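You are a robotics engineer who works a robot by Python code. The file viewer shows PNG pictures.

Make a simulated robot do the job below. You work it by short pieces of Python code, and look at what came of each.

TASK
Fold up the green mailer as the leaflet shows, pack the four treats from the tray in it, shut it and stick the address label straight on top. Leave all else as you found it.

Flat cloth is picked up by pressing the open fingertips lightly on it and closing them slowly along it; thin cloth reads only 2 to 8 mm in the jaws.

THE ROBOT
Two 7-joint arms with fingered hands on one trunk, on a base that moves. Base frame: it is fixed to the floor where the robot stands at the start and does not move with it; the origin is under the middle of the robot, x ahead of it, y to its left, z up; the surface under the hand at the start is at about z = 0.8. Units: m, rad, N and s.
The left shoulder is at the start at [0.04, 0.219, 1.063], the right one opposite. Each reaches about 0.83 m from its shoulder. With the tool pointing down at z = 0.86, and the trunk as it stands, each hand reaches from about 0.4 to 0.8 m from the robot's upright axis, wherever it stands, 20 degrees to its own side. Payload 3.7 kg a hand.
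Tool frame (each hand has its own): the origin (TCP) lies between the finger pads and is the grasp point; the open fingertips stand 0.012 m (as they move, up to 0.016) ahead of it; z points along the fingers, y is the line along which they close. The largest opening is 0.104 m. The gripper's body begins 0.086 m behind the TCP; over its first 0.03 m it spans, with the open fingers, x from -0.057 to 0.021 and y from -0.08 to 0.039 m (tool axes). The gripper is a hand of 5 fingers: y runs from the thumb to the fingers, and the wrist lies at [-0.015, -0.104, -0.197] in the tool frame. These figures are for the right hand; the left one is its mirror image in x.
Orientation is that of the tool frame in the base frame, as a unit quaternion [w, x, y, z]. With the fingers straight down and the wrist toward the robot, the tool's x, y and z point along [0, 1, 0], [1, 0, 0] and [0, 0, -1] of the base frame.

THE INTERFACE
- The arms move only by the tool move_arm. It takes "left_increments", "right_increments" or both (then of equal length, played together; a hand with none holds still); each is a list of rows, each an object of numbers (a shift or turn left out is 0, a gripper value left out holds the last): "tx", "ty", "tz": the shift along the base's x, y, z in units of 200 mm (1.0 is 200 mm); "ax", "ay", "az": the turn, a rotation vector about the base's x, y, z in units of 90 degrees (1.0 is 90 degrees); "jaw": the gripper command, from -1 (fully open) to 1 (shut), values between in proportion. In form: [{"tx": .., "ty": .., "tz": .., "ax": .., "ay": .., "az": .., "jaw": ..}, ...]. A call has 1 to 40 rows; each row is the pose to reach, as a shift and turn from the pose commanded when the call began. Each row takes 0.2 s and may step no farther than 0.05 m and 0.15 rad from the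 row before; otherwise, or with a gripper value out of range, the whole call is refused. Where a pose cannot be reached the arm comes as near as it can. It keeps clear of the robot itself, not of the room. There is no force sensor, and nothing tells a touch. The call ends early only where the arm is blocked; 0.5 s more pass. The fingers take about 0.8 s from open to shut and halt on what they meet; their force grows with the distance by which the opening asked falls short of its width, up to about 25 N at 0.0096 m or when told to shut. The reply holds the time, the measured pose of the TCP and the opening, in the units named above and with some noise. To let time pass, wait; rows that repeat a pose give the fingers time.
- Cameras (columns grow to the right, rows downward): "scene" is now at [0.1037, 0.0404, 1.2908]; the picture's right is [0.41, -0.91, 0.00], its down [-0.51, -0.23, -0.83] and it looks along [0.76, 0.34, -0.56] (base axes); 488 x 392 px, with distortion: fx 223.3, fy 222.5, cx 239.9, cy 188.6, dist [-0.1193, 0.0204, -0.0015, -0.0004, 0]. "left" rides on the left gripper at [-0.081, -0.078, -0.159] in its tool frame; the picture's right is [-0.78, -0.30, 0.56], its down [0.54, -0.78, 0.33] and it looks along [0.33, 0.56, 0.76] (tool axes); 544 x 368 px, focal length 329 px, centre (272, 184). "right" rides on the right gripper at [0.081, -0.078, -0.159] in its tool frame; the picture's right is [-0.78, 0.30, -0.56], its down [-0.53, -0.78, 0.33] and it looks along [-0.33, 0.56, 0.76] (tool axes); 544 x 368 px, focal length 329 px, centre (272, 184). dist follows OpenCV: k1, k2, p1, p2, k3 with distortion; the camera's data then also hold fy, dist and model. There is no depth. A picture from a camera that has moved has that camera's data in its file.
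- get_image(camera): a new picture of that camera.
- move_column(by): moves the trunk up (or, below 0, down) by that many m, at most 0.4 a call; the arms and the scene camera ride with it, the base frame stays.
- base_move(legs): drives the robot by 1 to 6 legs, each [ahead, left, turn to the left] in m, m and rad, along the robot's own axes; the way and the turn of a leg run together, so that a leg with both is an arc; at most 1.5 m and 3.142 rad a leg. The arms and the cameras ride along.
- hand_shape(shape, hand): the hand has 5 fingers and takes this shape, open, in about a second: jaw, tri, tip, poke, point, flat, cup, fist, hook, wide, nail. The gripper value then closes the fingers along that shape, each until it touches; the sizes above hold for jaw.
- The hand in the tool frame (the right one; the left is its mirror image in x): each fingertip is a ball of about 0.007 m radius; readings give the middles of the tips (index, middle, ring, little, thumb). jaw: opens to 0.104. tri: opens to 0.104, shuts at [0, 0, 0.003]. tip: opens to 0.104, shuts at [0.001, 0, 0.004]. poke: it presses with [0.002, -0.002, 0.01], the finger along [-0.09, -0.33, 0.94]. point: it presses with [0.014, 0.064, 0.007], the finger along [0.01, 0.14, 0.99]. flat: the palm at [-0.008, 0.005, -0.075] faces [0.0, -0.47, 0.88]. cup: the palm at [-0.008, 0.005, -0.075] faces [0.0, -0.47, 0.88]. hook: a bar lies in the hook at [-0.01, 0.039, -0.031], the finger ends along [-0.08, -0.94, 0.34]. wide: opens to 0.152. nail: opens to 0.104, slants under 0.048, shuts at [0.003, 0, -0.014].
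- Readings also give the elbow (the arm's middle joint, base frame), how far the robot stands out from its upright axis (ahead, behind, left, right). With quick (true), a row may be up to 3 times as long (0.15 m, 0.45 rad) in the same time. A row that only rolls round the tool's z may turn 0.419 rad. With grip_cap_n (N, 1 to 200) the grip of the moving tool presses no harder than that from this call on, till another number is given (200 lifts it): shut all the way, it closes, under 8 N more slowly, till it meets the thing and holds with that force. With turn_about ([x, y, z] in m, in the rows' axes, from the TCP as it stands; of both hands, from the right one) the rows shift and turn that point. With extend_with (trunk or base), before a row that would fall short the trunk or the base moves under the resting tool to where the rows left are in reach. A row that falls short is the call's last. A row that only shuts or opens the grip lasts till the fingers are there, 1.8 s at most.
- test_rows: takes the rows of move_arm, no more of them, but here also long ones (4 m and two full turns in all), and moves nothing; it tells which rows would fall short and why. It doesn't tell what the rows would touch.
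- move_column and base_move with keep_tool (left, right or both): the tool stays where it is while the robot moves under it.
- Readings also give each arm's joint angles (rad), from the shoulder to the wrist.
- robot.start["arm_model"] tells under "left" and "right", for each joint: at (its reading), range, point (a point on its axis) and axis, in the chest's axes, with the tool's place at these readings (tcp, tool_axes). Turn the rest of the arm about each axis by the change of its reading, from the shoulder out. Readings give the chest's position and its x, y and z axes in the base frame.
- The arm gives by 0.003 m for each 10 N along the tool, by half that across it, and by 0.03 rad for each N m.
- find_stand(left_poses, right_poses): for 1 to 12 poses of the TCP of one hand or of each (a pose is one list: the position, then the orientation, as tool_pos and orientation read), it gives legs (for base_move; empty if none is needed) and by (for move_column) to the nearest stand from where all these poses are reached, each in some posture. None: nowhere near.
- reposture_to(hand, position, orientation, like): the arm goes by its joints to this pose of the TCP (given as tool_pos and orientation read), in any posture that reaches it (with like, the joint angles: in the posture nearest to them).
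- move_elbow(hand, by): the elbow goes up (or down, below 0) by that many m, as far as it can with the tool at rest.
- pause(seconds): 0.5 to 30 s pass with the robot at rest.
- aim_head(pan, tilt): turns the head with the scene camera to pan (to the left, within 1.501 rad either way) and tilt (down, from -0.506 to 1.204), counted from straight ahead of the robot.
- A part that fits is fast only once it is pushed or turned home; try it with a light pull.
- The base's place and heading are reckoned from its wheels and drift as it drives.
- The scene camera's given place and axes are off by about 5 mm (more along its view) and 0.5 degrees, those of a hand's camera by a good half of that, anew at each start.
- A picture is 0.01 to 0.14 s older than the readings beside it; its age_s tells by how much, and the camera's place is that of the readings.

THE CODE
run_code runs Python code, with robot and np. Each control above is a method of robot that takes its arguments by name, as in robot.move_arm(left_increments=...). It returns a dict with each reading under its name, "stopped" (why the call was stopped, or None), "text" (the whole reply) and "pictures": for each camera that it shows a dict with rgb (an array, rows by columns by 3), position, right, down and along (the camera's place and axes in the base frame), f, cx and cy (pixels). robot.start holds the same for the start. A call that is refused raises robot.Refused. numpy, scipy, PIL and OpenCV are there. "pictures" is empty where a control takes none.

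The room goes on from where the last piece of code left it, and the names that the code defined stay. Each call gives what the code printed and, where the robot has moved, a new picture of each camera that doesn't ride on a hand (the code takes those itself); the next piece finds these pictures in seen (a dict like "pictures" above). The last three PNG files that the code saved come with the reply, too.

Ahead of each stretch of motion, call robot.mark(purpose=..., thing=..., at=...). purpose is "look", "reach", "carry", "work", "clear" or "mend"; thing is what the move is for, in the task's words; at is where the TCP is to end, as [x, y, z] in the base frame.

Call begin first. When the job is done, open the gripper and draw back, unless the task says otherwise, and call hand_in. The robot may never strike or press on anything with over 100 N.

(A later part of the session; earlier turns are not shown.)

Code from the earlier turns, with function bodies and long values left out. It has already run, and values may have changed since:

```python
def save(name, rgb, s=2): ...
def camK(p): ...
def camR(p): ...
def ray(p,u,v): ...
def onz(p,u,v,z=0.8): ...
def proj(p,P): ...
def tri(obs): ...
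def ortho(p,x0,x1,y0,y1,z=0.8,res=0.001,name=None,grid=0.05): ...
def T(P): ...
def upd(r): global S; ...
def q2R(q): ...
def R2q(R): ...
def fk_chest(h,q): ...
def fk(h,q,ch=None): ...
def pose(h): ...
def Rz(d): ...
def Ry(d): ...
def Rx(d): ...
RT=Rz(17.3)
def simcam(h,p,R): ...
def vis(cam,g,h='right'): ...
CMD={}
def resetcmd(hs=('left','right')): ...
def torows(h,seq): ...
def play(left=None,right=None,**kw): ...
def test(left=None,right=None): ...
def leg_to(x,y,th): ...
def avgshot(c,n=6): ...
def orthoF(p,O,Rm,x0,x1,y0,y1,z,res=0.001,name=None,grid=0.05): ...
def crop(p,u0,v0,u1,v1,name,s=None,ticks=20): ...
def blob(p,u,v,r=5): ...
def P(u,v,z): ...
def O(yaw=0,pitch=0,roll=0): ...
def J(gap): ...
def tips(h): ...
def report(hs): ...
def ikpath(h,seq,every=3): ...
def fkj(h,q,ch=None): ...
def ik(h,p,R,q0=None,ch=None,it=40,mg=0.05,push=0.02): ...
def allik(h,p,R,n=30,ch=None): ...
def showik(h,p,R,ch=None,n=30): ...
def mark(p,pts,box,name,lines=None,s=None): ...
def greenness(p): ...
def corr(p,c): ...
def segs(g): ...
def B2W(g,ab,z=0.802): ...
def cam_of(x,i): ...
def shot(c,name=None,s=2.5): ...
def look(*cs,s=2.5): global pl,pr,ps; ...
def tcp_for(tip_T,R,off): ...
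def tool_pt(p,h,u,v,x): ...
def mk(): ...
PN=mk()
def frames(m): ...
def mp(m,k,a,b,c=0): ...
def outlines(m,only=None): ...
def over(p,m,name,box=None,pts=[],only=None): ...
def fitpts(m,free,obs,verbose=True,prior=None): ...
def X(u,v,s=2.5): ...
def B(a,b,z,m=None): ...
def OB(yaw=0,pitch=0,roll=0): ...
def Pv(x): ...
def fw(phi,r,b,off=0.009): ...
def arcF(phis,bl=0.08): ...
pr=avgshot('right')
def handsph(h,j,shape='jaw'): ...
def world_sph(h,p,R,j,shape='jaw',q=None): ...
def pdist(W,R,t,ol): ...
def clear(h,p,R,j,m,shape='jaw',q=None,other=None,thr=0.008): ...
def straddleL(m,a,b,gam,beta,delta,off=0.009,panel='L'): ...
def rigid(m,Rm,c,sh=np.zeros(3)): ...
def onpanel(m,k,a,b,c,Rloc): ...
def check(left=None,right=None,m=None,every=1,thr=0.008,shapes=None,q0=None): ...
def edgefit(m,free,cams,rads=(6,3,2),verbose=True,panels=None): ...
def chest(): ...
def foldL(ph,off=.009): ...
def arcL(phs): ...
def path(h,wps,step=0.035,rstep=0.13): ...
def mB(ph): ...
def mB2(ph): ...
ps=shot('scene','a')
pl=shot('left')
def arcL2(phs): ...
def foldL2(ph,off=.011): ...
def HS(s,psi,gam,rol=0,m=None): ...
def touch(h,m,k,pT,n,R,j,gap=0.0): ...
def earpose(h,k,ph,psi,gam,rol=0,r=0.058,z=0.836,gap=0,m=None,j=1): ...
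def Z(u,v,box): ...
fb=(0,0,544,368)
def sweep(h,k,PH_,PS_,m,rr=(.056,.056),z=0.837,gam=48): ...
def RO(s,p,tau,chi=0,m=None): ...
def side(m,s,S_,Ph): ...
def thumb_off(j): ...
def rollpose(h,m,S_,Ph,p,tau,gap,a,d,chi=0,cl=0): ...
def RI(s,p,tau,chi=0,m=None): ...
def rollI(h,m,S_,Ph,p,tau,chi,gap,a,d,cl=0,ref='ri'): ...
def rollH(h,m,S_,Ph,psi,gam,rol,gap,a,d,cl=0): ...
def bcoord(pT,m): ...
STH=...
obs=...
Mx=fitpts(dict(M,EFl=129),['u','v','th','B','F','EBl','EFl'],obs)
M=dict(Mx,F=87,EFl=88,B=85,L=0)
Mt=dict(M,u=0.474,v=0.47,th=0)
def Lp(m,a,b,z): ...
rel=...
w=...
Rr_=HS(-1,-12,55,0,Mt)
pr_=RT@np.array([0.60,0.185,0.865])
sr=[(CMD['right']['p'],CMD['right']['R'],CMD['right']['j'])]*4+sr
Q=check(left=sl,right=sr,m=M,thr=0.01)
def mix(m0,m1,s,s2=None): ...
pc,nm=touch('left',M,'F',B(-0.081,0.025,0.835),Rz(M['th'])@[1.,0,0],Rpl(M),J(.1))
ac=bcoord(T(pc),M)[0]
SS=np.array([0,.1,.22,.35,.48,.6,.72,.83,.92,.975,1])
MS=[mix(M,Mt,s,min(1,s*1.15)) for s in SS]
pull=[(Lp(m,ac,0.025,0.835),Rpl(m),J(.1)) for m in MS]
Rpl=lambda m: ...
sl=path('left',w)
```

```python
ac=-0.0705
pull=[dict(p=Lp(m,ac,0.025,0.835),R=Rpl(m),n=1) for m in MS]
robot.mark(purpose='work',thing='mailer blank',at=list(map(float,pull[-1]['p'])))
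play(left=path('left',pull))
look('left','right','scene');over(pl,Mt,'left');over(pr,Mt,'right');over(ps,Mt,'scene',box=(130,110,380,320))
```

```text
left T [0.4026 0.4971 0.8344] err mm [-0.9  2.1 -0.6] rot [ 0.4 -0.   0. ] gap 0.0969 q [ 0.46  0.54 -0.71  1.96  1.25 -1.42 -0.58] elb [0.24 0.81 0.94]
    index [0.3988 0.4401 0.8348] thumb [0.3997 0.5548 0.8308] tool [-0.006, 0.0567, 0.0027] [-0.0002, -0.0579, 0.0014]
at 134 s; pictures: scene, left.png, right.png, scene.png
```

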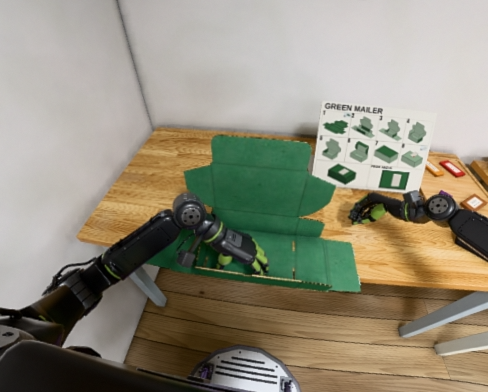

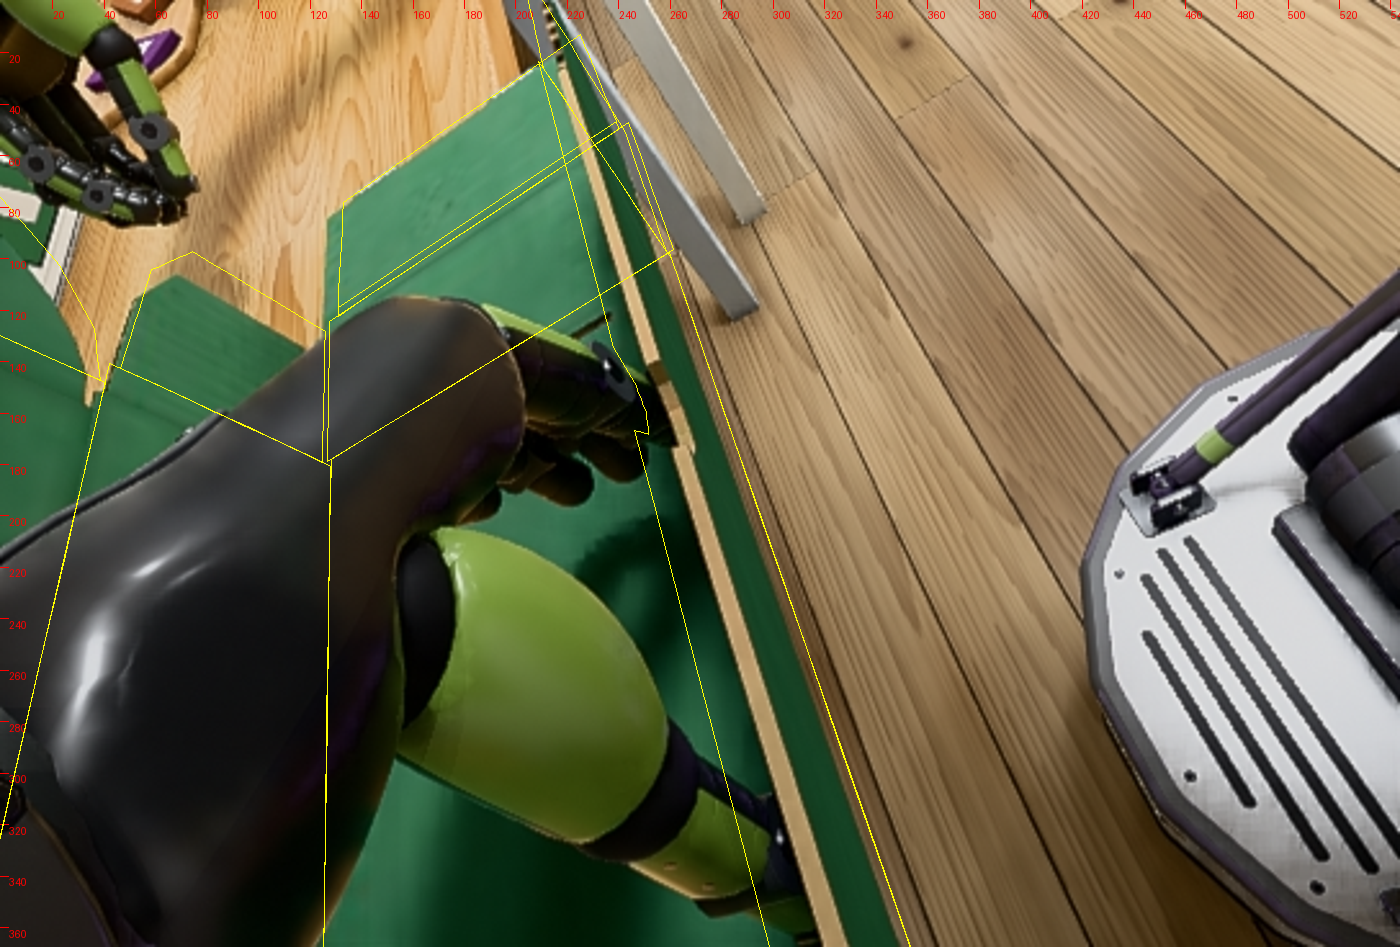

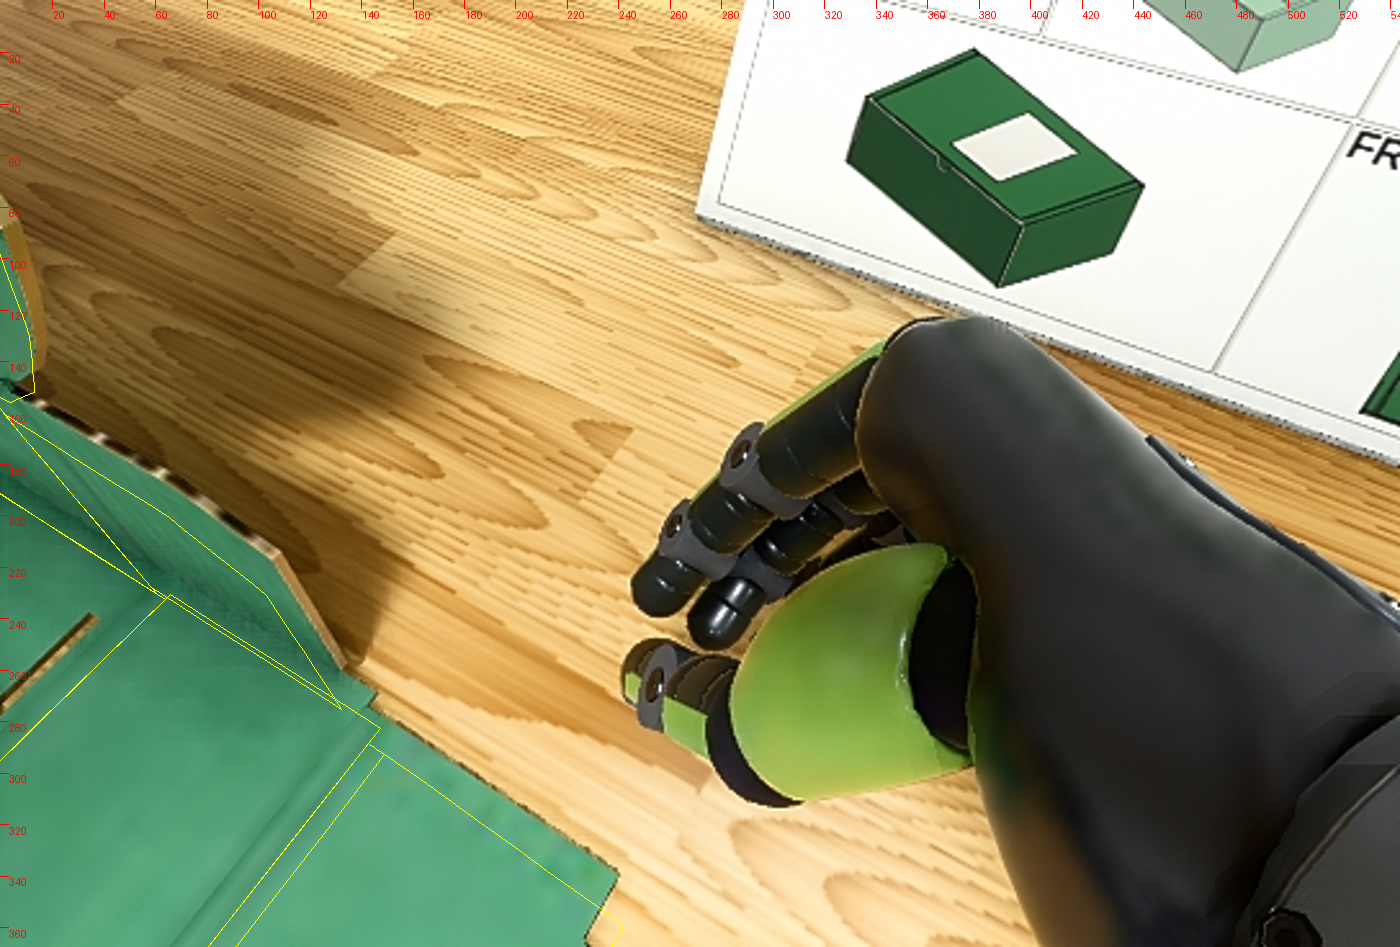

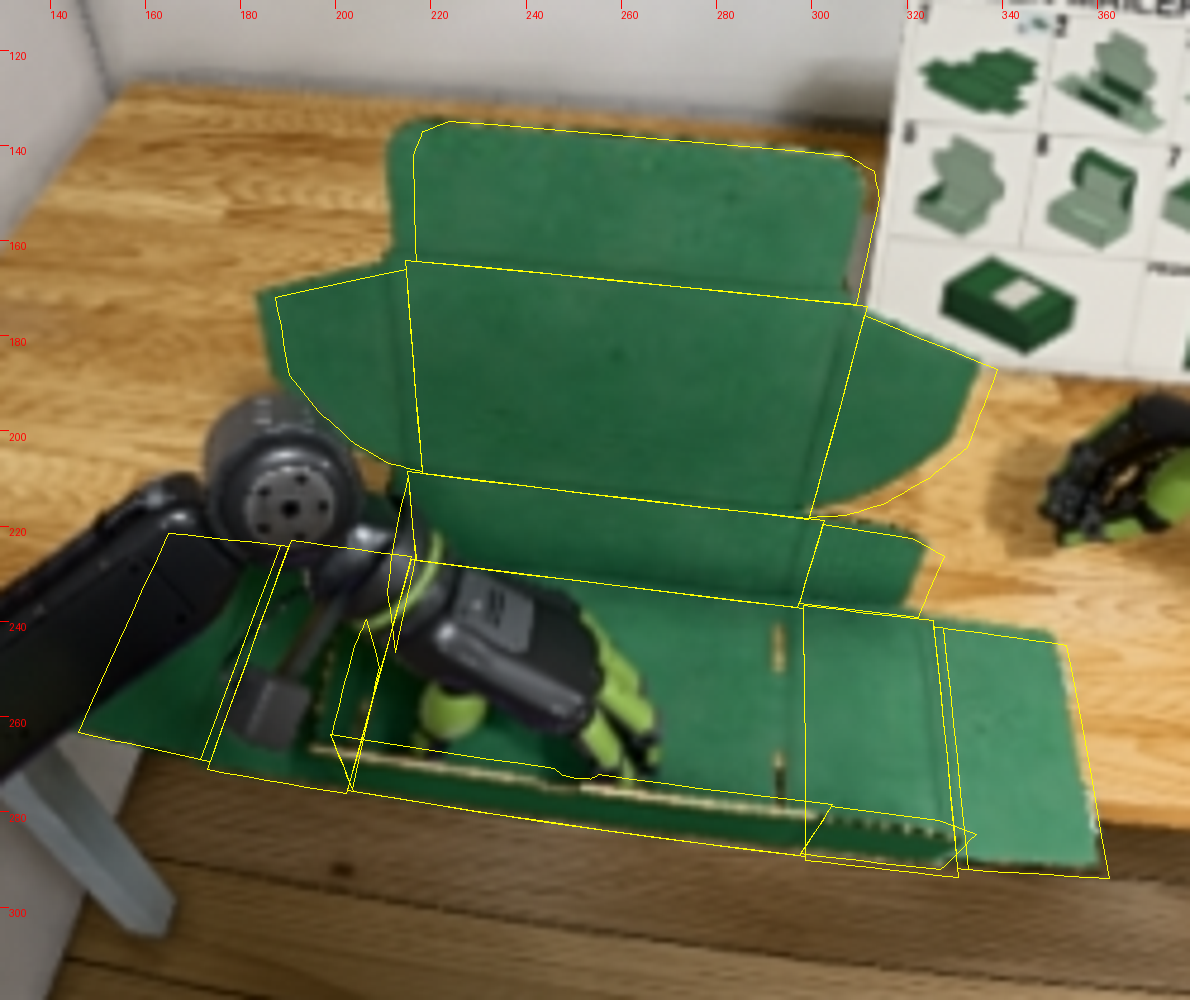

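```python
b2=(130,110,380,320)
obs=[(pl,'Ir',0.075,-0.2988,*Z(328,217,fb)),(pl,'EBr',0.146,-0.202,*Z(177,275,fb)),(pl,'F',-0.1643,0.011,*Z(683,450,fb)),(pl,'F',-0.1643,-0.011,*Z(651,362,fb)),(pl,'F',(-0.1643,0.1),(-0.1643,-0.1),*Z(825,910,fb)),(pl,'base',-0.0432,-0.1226,*Z(590,327,fb)),
 (pr,'Ir',0.075,-0.2988,*Z(619,874,fb)),(pr,'Sr',0.083,-0.213,*Z(377,692,fb)),(pr,'EBr',0.146,-0.202,*Z(279,553,fb)),
 (ps,'Dr',0.292,-0.19,*Z(981,363,b2)),(ps,'Dl',0.292,0.19,*Z(256,293,b2)),(ps,'Ir',-0.075,-0.2988,*Z(1100,865,b2)),(ps,'Ir',0.075,-0.2988,*Z(1056,632,b2)),(ps,'F',-0.1643,0.1255,*Z(311,748,b2)),(ps,'Il',-0.075,0.2988,*Z(68,733,b2)),(ps,'base',0.0432,-0.1226,*Z(779,648,b2))]
Mx=fitpts(dict(Mt,F=82),['u','v','th','B','L','F'],obs)
for uv in[(1150,823),(1110,820)]:print(T(onz(ps,*Z(*uv,b2))))
print(T(onz(ps,*Z(10,715,b2))),T(onz(pl,*Z(512,120,fb))))
crop(ps,330,250,488,330,'edge');over(pl,Mx,'left')
```

```text
{'u': 0.4787, 'v': 0.4772, 'th': 0.5547, 'B': 82.4041, 'L': 5.5223, 'F': 78.956} [ 1.8  0.9 -1.   1.  -1.6 -2.9  0.5 -1.9  0.5 -5.9  4.3 -1.9  2.1 -0.7  0.9 -2.4 -1.8 -0.1 -0.   1.2  0.7 -0.9 -0.2 -0.7  0.4  0.8  0.1  0.4 -1.1
  0.5  0.2]
[0.4348 0.1399 0.8   ]
[0.4344 0.1637 0.8   ]
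[0.4021 0.8171 0.8   ] [0.4447 0.1968 0.8   ]
at 134 s; pictures: edge.png, left.png
```

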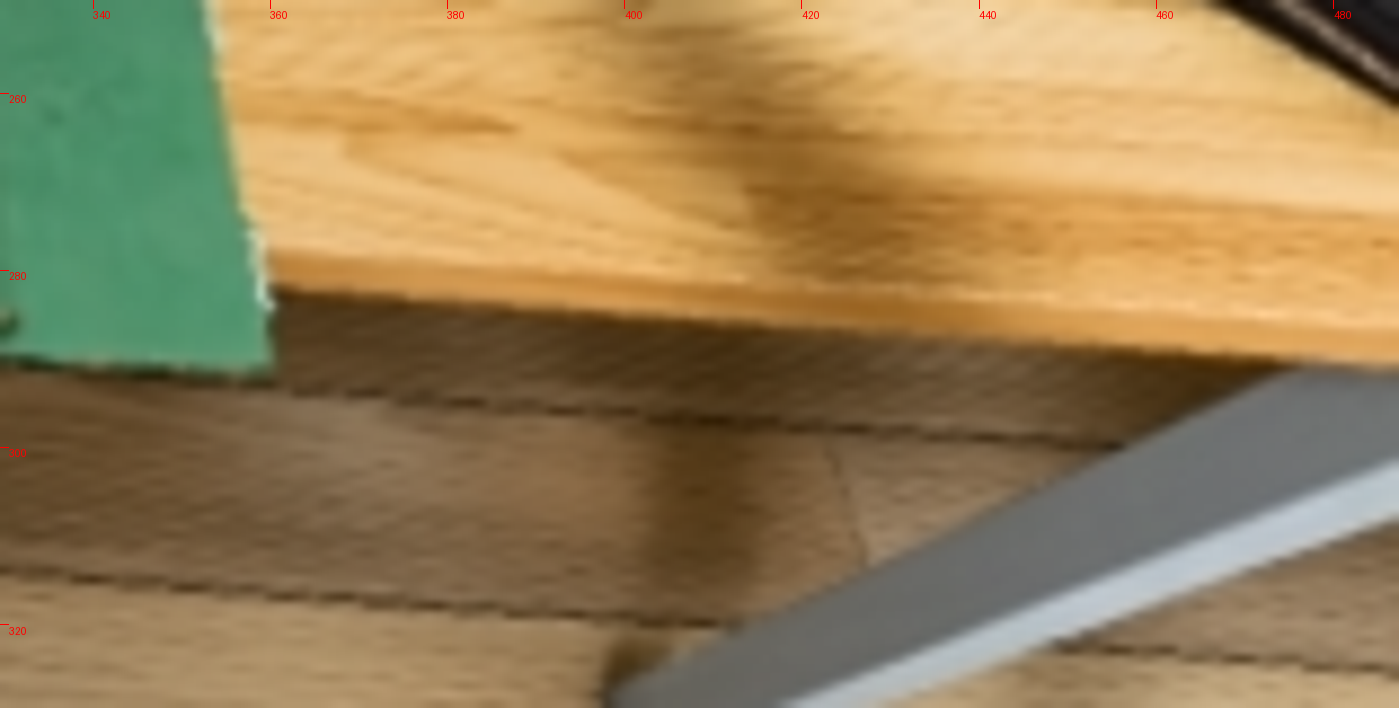

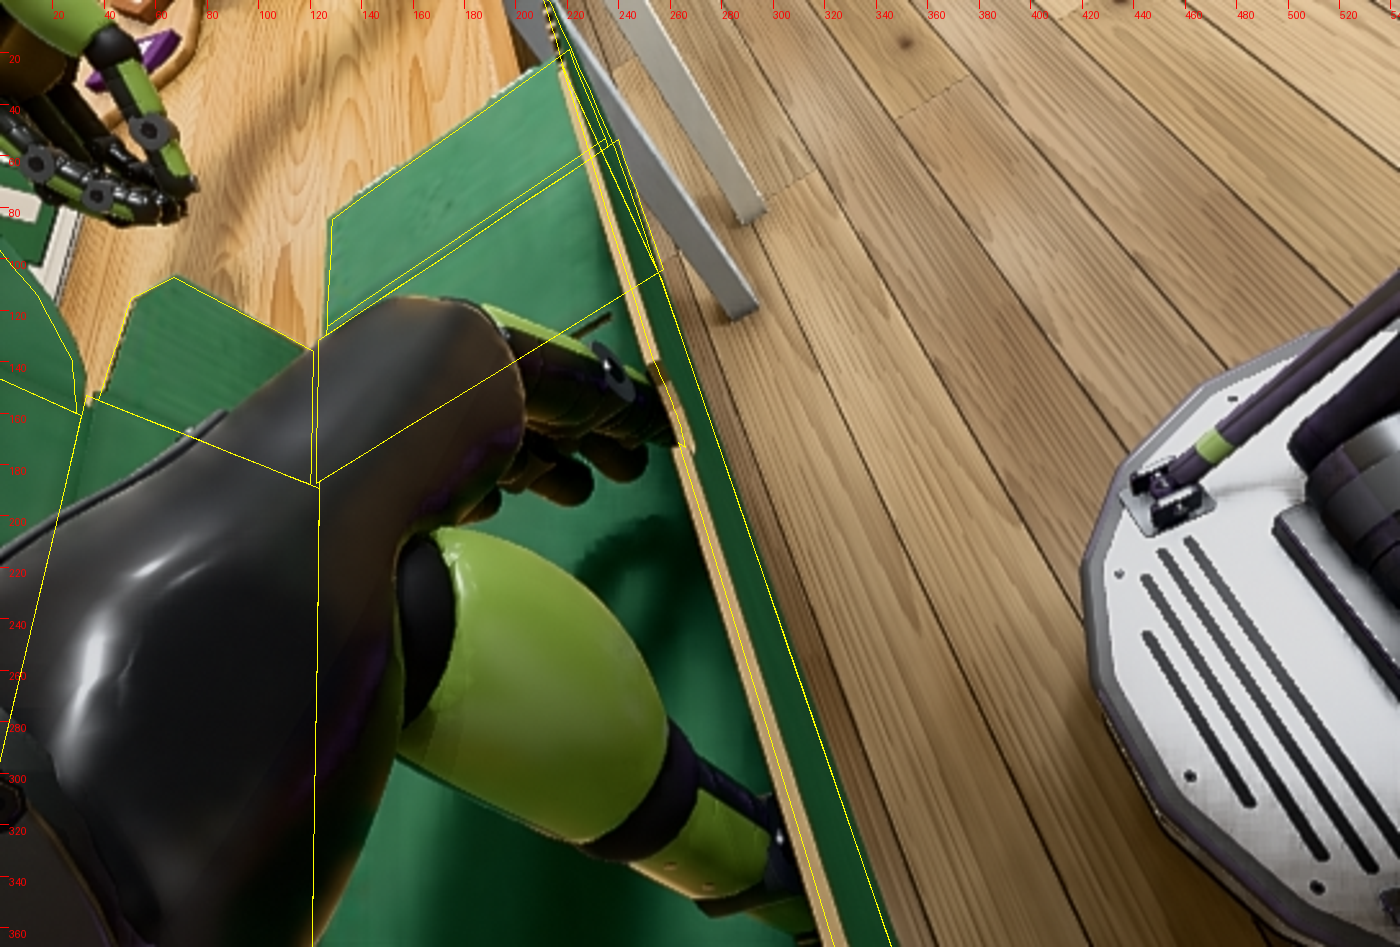

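```python
M=dict(Mx,F=83,B=84,L=2);bl_=RT@Rz(M['th'])
print(T(onz(ps,361,278)),T(onz(ps,440,283)))
STH=[(0,0,38,28,0,.012,-.056,.045),(20,10,36,30,8,.02,-.053,.045),(45,18,28,34,24,.04,-.046,.046),(70,24,20,41,42,.065,-.04,.05),(90,30,14,48,60,.085,-.034,.05),(90,60,8,56,74,.08,-.028,.05),(90,90,4,62,82,.064,-.024,.05),(90,120,2,70,86,.052,-.022,.05),(90,150,0,79,90,.033,-.022,.05),(90,178,0,86,90,.010,-.022,.05)]
for shv in([0,0,0],[-0.07,0.03,0]):
    SHIFT=RT@np.array(shv);print('shift',shv)
    for h in('right','left'):
        c=h[0];q=np.array([0.6,0.8,-0.6,1.4,1.7,-1,-0.2]);mm=dict(M,EBr=88,EFr=88)
        L_=[]
        if h=='right':
            for k,ph,psi in(('EBr',0,-30),('EBr',131,24),('EFr',0,30),('EFr',130,6)):
                p,R,_=earpose(h,k,ph,psi,44,gap=0.01 if ph==0 else 0);L_.append(((k,ph),p,R,1,None))
        for i in(0,2,3,4,6,9):L_.append((STH[i][:2],*rollH(h,mm,*STH[i])))
        for nm,p,R,j,m_ in L_:
            q,e=ik(h,p,R,q);print(c,nm,np.round(T(p),3),'e%.3f'%e,np.round(q,2),np.round(T(fkj(h,q)[2][3]),2),clear(h,p,R,j,m_,'jaw',q,thr=0.006) if nm==(0,0) else '')
SHIFT=np.zeros(3)
```

```text
[0.4449 0.1664 0.8   ] [ 0.4494 -0.0702  0.8   ]
shift [0, 0, 0]
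r ('EBr', 0) [0.598 0.295 0.836] e0.000 [ 0.73  0.57 -0.68  1.1   1.76 -1.13 -0.28] [0.3  0.06 0.99] 
r ('EBr', 131) [0.51  0.377 0.836] e0.000 [ 0.01  0.38 -0.51  2.1   0.05 -0.96  1.39] [0.12 0.11 0.89] 
r ('EFr', 0) [0.357 0.293 0.836] e0.002 [-0.71  0.6  -0.25  2.46 -0.21 -0.69  1.61] [-0.05  0.05  0.97] 
r ('EFr', 130) [0.449 0.376 0.836] e0.000 [ 0.06  0.74 -0.66  2.18  0.35 -0.74  1.34] [0.13 0.02 0.94] 
r (0, 0) [0.411 0.216 0.774] e0.000 [-0.66  0.51 -0.06  2.01 -0.06 -0.11  1.7 ] [-0.05  0.07  0.95] Ir:ix_ -0
r (45, 18) [0.409 0.256 0.892] e0.000 [-0.68  0.89 -0.04  2.31 -0.09 -0.13  1.63] [-0.01 -0.02  1.02] 
r (70, 24) [0.409 0.3   0.917] e0.000 [-0.38  1.15 -0.3   2.33 -0.14 -0.07  1.54] [ 0.07 -0.06  1.05] 
r (90, 30) [0.418 0.336 0.911] e0.000 [ 0.43  1.25 -1.06  2.22 -0.22  0.06  1.5 ] [ 0.16 -0.07  1.08] 
r (90, 90) [0.454 0.366 0.884] e0.000 [ 1.28  1.   -1.81  1.92 -0.55  0.39  1.69] [ 0.28 -0.04  1.13] 
r (90, 178) [0.464 0.352 0.84 ] e0.000 [ 1.66  0.71 -2.23  1.82 -0.88  0.43  2.04] [0.36 0.03 1.19] 
l (0, 0) [0.406 0.738 0.774] e0.000 [-0.74  0.77 -0.04  1.93  1.46  0.15  0.44] [-0.03  0.88  1.  ] Il:ix_ -0
l (45, 18) [0.405 0.697 0.892] e0.000 [-1.    1.15  0.19  2.21  1.24  0.25  0.5 ] [0.01 0.95 1.1 ] 
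l (70, 24) [0.405 0.653 0.917] e0.000 [-0.99  1.42  0.19  2.24  1.02  0.32  0.54] [0.08 0.98 1.15] 
l (90, 30) [0.415 0.617 0.911] e0.000 [-1.1   1.93  0.18  2.15  1.17  0.62  0.3 ] [0.22 0.96 1.22] 
l (90, 90) [0.452 0.588 0.884] e0.004 [-1.1   2.52  0.11  1.9   1.06  0.81  0.33] [0.35 0.84 1.29] 
l (90, 178) [0.461 0.602 0.84 ] e0.016 [-1.1   2.52  0.32  1.9   0.32  0.38  0.92] [0.35 0.84 1.29] 
shift [-0.07, 0.03, 0]
r ('EBr', 0) [0.598 0.295 0.836] e0.000 [ 1.12  0.25 -0.68  0.2   1.77 -1.29 -0.7 ] [0.31 0.16 1.06] 
r ('EBr', 131) [0.51  0.377 0.836] e0.000 [ 0.25  0.41 -0.57  1.86  0.18 -0.9   1.41] [0.12 0.11 0.9 ] 
r ('EFr', 0) [0.357 0.293 0.836] e0.000 [-0.37  0.67 -0.33  2.34 -0.03 -0.82  1.62] [-0.05  0.04  0.94] 
r ('EFr', 130) [0.449 0.376 0.836] e0.000 [ 0.31  0.72 -0.75  1.95  0.55 -0.69  1.26] [0.12 0.03 0.95] 
r (0, 0) [0.411 0.216 0.774] e0.000 [-0.39  0.57 -0.15  1.88  0.09 -0.2   1.65] [-0.06  0.06  0.93] Ir:ix_ -0
r (45, 18) [0.409 0.256 0.892] e0.000 [-0.29  0.97 -0.25  2.14  0.11 -0.17  1.57] [-0.01 -0.03  1.  ] 
r (70, 24) [0.409 0.3   0.917] e0.000 [ 0.16  1.17 -0.7   2.12  0.11 -0.04  1.46] [ 0.06 -0.06  1.05] 
r (90, 30) [0.418 0.336 0.911] e0.000 [ 0.87  1.16 -1.4   1.98 -0.03  0.16  1.45] [ 0.14 -0.05  1.09] 
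r (90, 90) [0.454 0.366 0.884] e0.000 [ 1.37  0.85 -1.85  1.61 -0.32  0.55  1.53] [0.24 0.   1.13] 
r (90, 178) [0.464 0.352 0.84 ] e0.000 [ 1.62  0.6  -2.17  1.48 -0.6   0.62  1.77] [0.3  0.06 1.18] 
l (0, 0) [0.406 0.738 0.774] e0.000 [-0.32  0.99 -0.46  1.82  1.98  0.34  0.15] [-0.01  0.93  1.01] Il:ix_ -0
l (45, 18) [0.405 0.697 0.892] e0.000 [-0.37  1.27 -0.32  2.08  1.71  0.25  0.18] [0.01 0.97 1.09] 
l (70, 24) [0.405 0.653 0.917] e0.000 [ 0.14  1.36 -0.75  2.07  0.9   0.19  0.76] [0.06 0.98 1.11] 
l (90, 30) [0.415 0.617 0.911] e0.000 [ 0.85  1.29 -1.4   1.94  0.13  0.31  1.31] [0.12 0.97 1.12] 
l (90, 90) [0.452 0.588 0.884] e0.000 [ 1.28  0.99 -1.74  1.59 -0.39  0.67  1.53] [0.21 0.92 1.13] 
l (90, 178) [0.461 0.602 0.84 ] e0.000 [ 1.52  0.78 -2.02  1.5  -0.76  0.73  1.79] [0.27 0.88 1.17]
at 134 s; pictures: none, as the robot has not moved
```

```python
Rpin=RI(1,7,0,0,M)
pinL=[dict(p=Lp(M,-0.045,0.035,0.835),j=J(.085),n=1),dict(p=Lp(M,0.012,0.05,0.824),R=Rpin,j=J(.07),n=3),dict(p=Lp(M,0.014,0.05,0.812),n=1),dict(p=Lp(M,0.014,0.05,0.8035),n=1)]
sl=path('left',pinL)
pe,Re,_=earpose('right','EBr',0,-30,45,gap=0.012,z=0.842,r=0.056)
sr=path('right',[dict(p=pe+bl_@[0.004,-0.03,0.008],R=Re,n=4),dict(p=pe,n=2)])
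Q=check(left=sl,right=sr,m=M,thr=0.01)
PHB=[0,18,36,54,72,90,106,120,131];PSB=np.interp(PHB,[0,25,55,85,115,140],[-30,-22,-8,8,22,28])
swB=sweep('right','EBr',PHB,PSB,M,z=0.84)
CM0={h:dict(CMD[h]) for h in CMD}
def simcmd(**seqs):
    for h,s in seqs.items():CMD[h]=dict(zip(('p','R','j'),s[-1]))
simcmd(left=sl,right=sr)
s2=path('right',swB[1:]);Q=check(right=s2,m=dict(M,EBr=140),q0=Q,thr=0.005);simcmd(right=s2)
mm=dict(M,EBr=89)
relB=[dict(zip(('p','R'),earpose('right','EBr',ph,psi,48,z=0.84,r=0.056,gap=g,m=mm)[:2]),n=1) for ph,psi,g in((113,22,0),(95,16,0),(80,14,0.008))]
pf,Rf,nm=earpose('right','EFr',0,24,38,8,gap=0.009,z=0.842,r=0.056);print(nm,bcoord(T(pf),M))
s3=path('right',relB+[dict(p=Lp(M,-0.03,-0.215,0.85),R=HS(-1,20,42,4),n=2),dict(p=Lp(M,-0.09,-0.232,0.848),R=Rf,n=2),dict(p=pf+bl_@[0,-0.028,0.003],n=1),dict(p=pf,n=1)])
Q=check(right=s3,m=mm,q0=Q,thr=0.01);simcmd(right=s3)
PHF=[0,18,36,54,72,90,106,119,130]
swF=[dict(zip(('p','R'),earpose('right','EFr',ph,np.interp(ph,[0,30,55,85,115,140],[24,28,26,16,9,6]),np.interp(ph,[0,55],[38,48]),np.interp(ph,[0,50],[8,0]),r=np.interp(ph,[50,120],[.056,.05]),z=0.84,m=mm)[:2]),n=1) for ph in PHF]
s4=path('right',swF[1:]);Q=check(right=s4,m=lambda i:dict(mm,EFr=PHF[min(i+1,8)]),q0=Q,thr=0.004);print(len(s2),len(s3),len(s4))
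CMD.update(CM0);test(right=sr+s2+s3+s4)
```

```text
l 3 [0.49  0.527 0.824]   base:ix 9,th 10
l 4 [0.492 0.527 0.812]   base:ix -3,th -2,mi -1,ix_ 2 | EBl:th_ 9 | table:ix 0,th 1,mi 2,ix_ 5
l 5 [0.492 0.527 0.803]  [ 0.52  0.55 -0.72  1.76  1.16 -1.26 -0.88] base:th -8,mi -7,ix_ -7,ix -5 | EBl:th_ 8 | table:ix -8,th -7,mi -6,ix_ -3
r 5 [0.602 0.297 0.842]  [ 0.97  0.7  -1.2   1.11  2.16 -0.91 -0.36] 
r 10 [0.511 0.376 0.84 ]  [ 0.41  0.68 -1.01  2.12 -0.03 -1.09  1.95] 
ix_ [-0.1264 -0.1815  0.842 ]
r 0 [0.507 0.36  0.84 ]   EBr:mi -8,ix_ -7,mi_ -3,th_ -3
r 1 [0.508 0.343 0.84 ]   EBr:th -6,ix -4,th_ -3,ix_ -0
r 8 [0.354 0.294 0.842]  [-0.55  1.08 -0.54  2.38 -0.78 -0.54  2.42] EFr:ix_ 8
r 0 [0.391 0.291 0.84 ]   EFr:ix_ -1,ix 3
r 1 [0.413 0.295 0.84 ]   EFr:ix -1,ix_ -0
r 2 [0.43  0.306 0.84 ]   EFr:ix -1,ix_ 2
r 3 [0.441 0.321 0.84 ]   EFr:ix -0,ix_ 3,th 3
r 4 [0.447 0.338 0.84 ]   EFr:th -1,ix 0,th_ 3
r 5 [0.447 0.352 0.84 ]   EFr:th -1,th_ 1,ix 4
r 6 [0.445 0.362 0.84 ]   EFr:th -1,th_ -0
r 7 [0.443 0.37  0.84 ]  [ 0.29  0.89 -0.96  2.24  0.17 -0.8   1.68] EFr:th -2,th_ -1
11 9 8
every row is in reach
right fingertips at the last pose, as now bent (base frame): [[0.32, 0.494, 0.839], [0.322, 0.482, 0.827], [0.326, 0.468, 0.82], [0.331, 0.449, 0.818], [0.302, 0.486, 0.836]]
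at 134 s; pictures: scene
```

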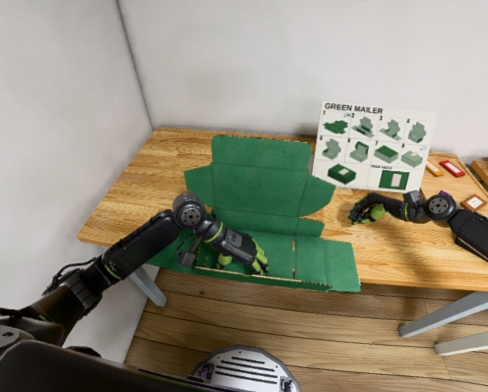

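```python
robot.mark(purpose='reach',thing='back right ear of the mailer',at=list(map(float,pe)))
ok=play(left=sl,right=sr)
if ok:
    robot.mark(purpose='work',thing='back right ear of the mailer',at=list(map(float,swB[-1]['p'])))
    play(right=path('right',swB[1:]))
look('left','right','scene');Mx=dict(M,EBr=131);over(pl,Mx,'left');over(pr,Mx,'right');over(ps,Mx,'scene',box=b2)
```

```text
left T [0.4918 0.527  0.8146] err mm [-0.4 -0.3 11.1] rot [-0.7 -0.3 -0. ] gap 0.0696 q [ 0.53  0.55 -0.7   1.79  1.17 -1.29 -0.87] elb [0.26 0.82 0.95]
    index [0.4868 0.4839 0.8108] thumb [0.4922 0.5701 0.8109] tool [-0.0059, 0.043, 0.0036] [0.0004, -0.0431, 0.0033]
right T [0.6014 0.2983 0.8408] err mm [-0.2  1.5 -1.2] rot [-0.2  0.2  0. ] gap 0.0039 q [ 0.98  0.7  -1.22  1.1   2.18 -0.91 -0.36] elb [0.32 0.03 1.05]
    index [0.6063 0.3097 0.8422] thumb [0.5923 0.2953 0.8387] tool [0.0062, 0.01, 0.0041] [-0.0001, -0.0094, 0.0029]
right T [0.5106 0.3769 0.8408] err mm [-0.9  1.   0.8] rot [-0.   0.2 -0.2] gap 0.0037 q [ 0.4   0.68 -1.    2.12 -0.01 -1.09  1.94] elb [0.21 0.04 0.95]
    index [0.5203 0.3798 0.8421] thumb [0.5029 0.3826 0.8386] tool [0.0059, 0.0075, 0.0035] [-0.0001, -0.0094, 0.0029]
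at 139 s; pictures: scene, left.png, right.png, scene.png
```

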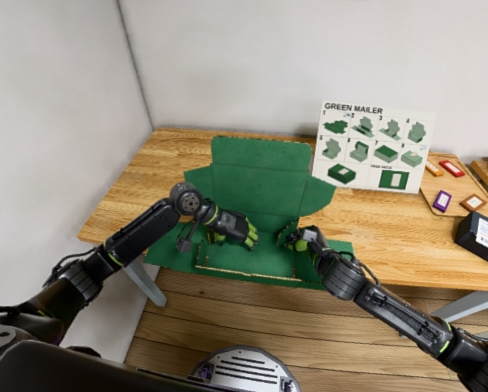

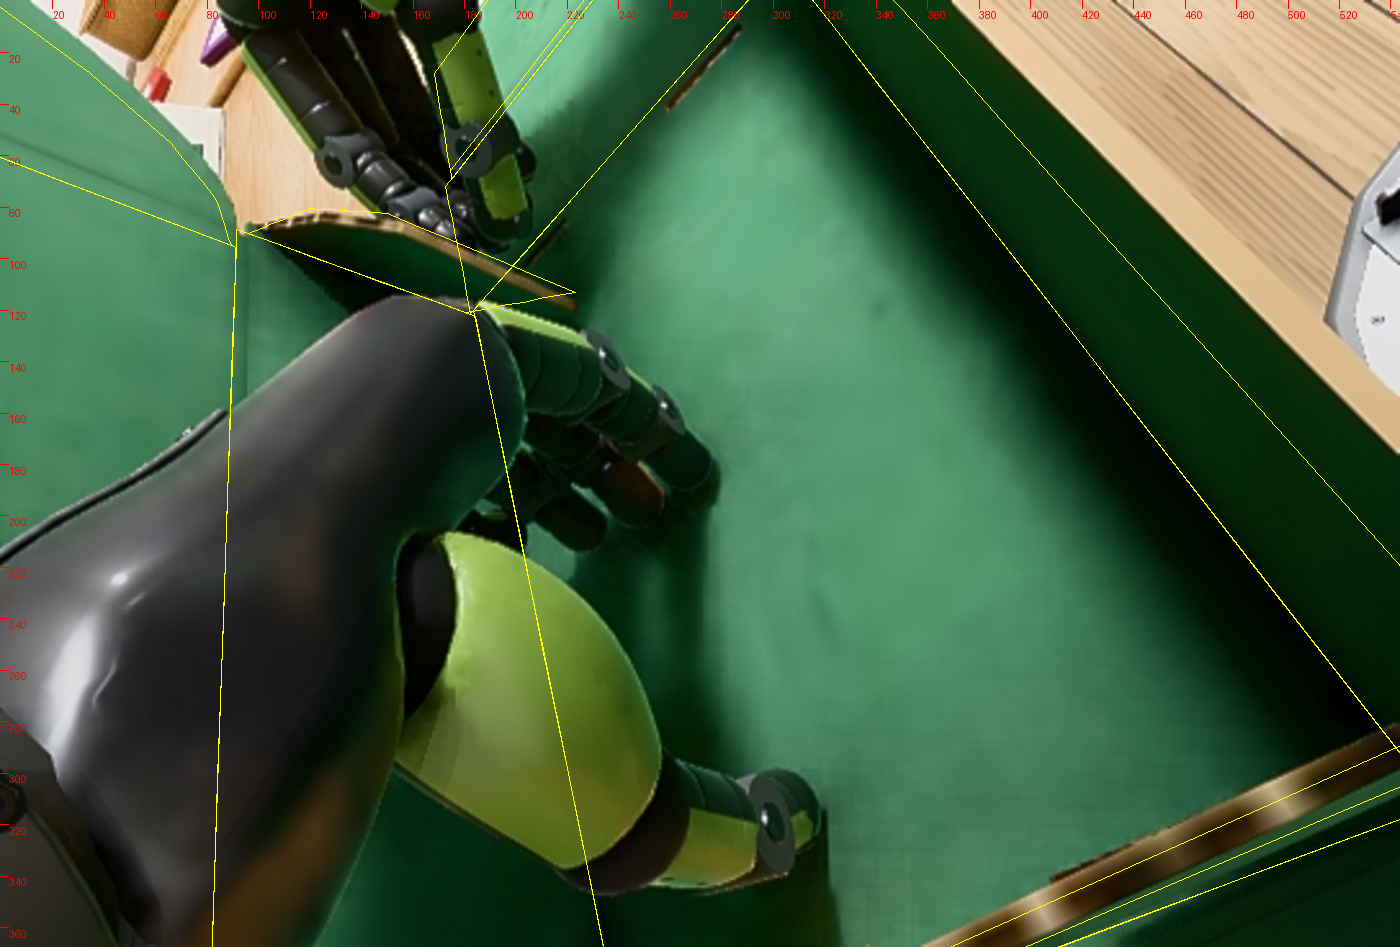

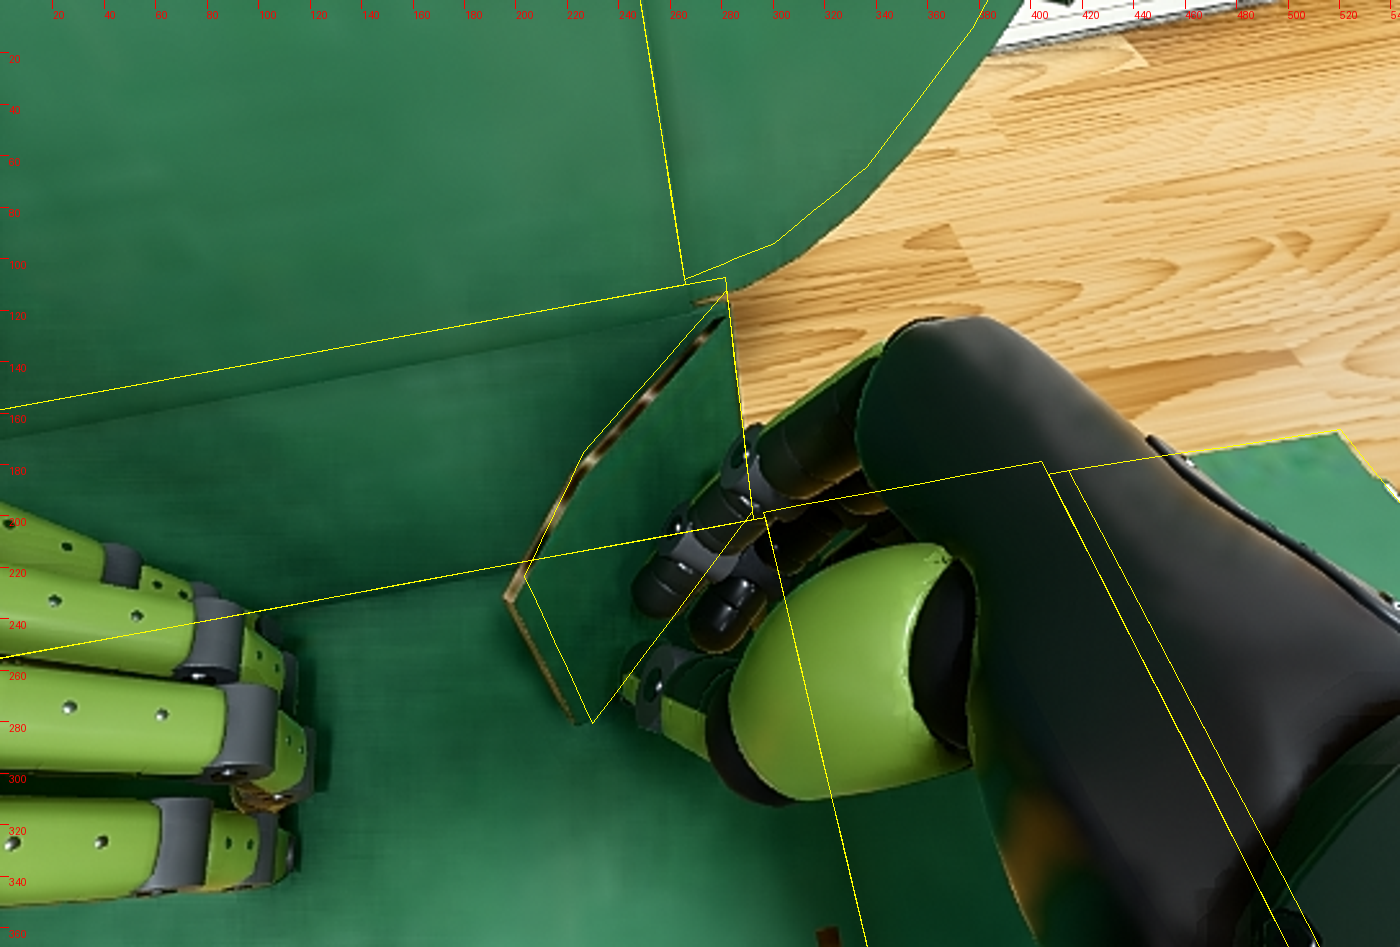

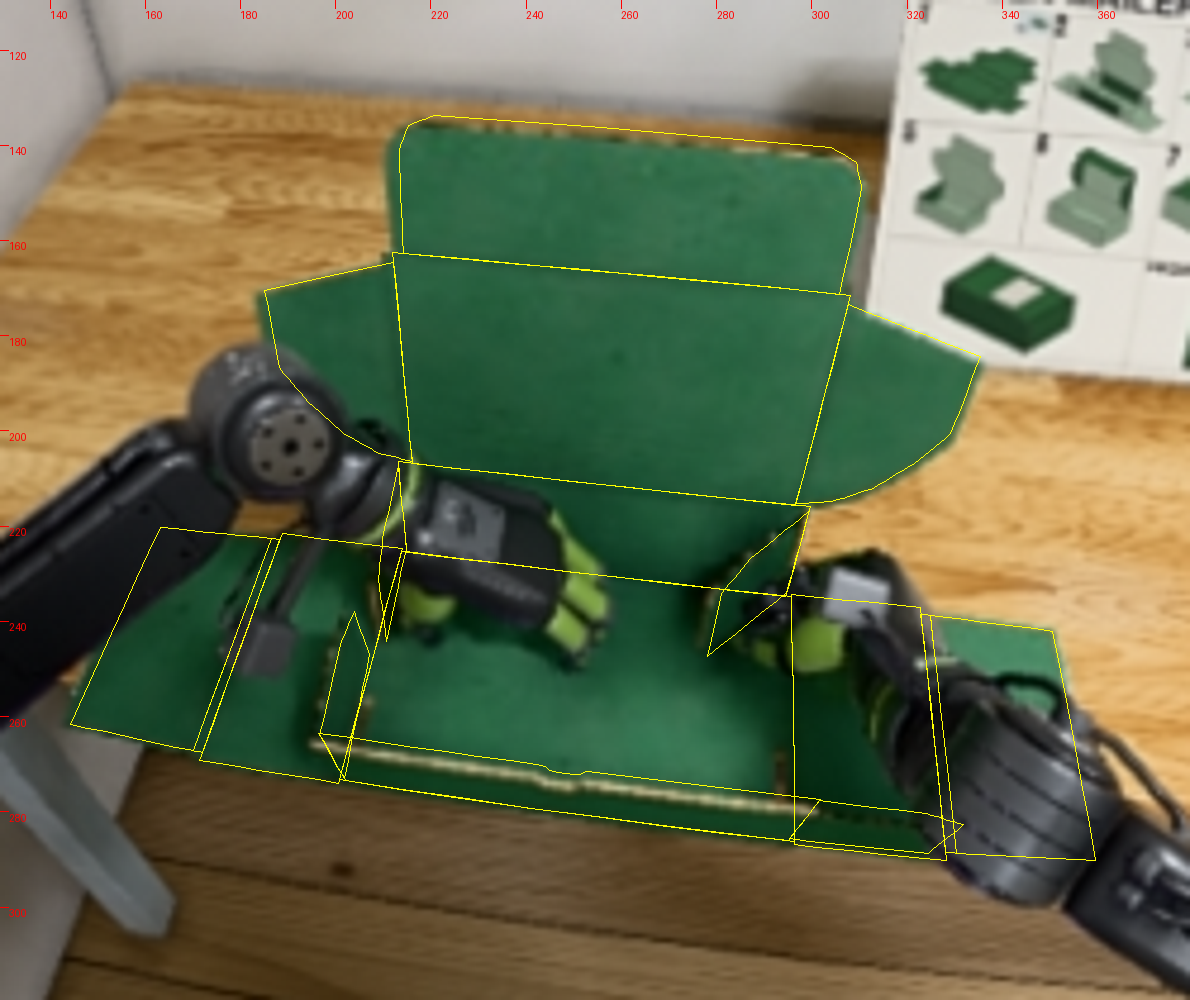

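```python
mm=dict(M,EBr=91,B=86,F=78.5)
pf,Rf,nm=earpose('right','EFr',0,24,38,8,gap=0.007,z=0.842,r=0.056,m=mm)
s3=path('right',relB+[dict(p=Lp(M,-0.03,-0.215,0.85),R=HS(-1,20,42,4),n=2),dict(p=Lp(M,-0.092,-0.235,0.848),R=Rf,n=2),dict(p=pf+bl_@[0,-0.03,0.003],n=1),dict(p=pf,n=1)])
Q=check(right=s3,m=mm,thr=0.01)
PHF=[0,18,36,54,72,90,106,118,128]
swF=[dict(zip(('p','R'),earpose('right','EFr',ph,np.interp(ph,[0,30,55,85,115,140],[24,28,26,16,9,6]),np.interp(ph,[0,55],[38,48]),np.interp(ph,[0,50],[8,0]),r=np.interp(ph,[50,120],[.056,.05]),z=0.84,m=dict(mm,F=86))[:2]),n=1) for ph in PHF]
robot.mark(purpose='reach',thing='front right ear of the mailer',at=list(map(float,pf)))
ok=play(right=s3)
if ok:
    robot.mark(purpose='work',thing='front right ear of the mailer',at=list(map(float,swF[-1]['p'])))
    play(right=path('right',[dict(swF[1],n=2)]+swF[2:]))
look('left','right','scene');Mx=dict(mm,F=86,EFr=128);over(pl,Mx,'left');over(pr,Mx,'right');over(ps,Mx,'scene',box=b2)
```

```text
r 0 [0.507 0.36  0.84 ]   EBr:ix_ -9,mi -7,th_ -6,mi_ -2
r 1 [0.508 0.343 0.84 ]   EBr:th -4,ix -3,th_ -0,ix_ 1
r 8 [0.351 0.294 0.842]  [-0.57  1.08 -0.51  2.39 -0.77 -0.53  2.41] EFr:ix_ 6
right T [0.3508 0.2946 0.8399] err mm [-0.2  0.2 -2.1] rot [0.1 0.3 0. ] gap 0.0035 q [-0.56  1.07 -0.52  2.38 -0.77 -0.52  2.41] elb [ 0.03 -0.05  1.04]
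    index [0.3611 0.2981 0.8434] thumb [0.3428 0.2996 0.8371] tool [0.0061, 0.009, 0.0035] [-0.0001, -0.0094, 0.0029]
right T [0.4458 0.3683 0.8364] err mm [ 0.3 -0.8 -3.6] rot [ 0.   0.1 -0. ] gap 0.0039 q [ 0.3   0.89 -0.96  2.23  0.19 -0.79  1.67] elb [ 0.18 -0.01  0.98]
    index [0.4556 0.374  0.8379] thumb [0.4371 0.3723 0.8342] tool [0.0061, 0.009, 0.0035] [0.0007, -0.0091, 0.0036]
at 145 s; pictures: scene, left.png, right.png, scene.png
```

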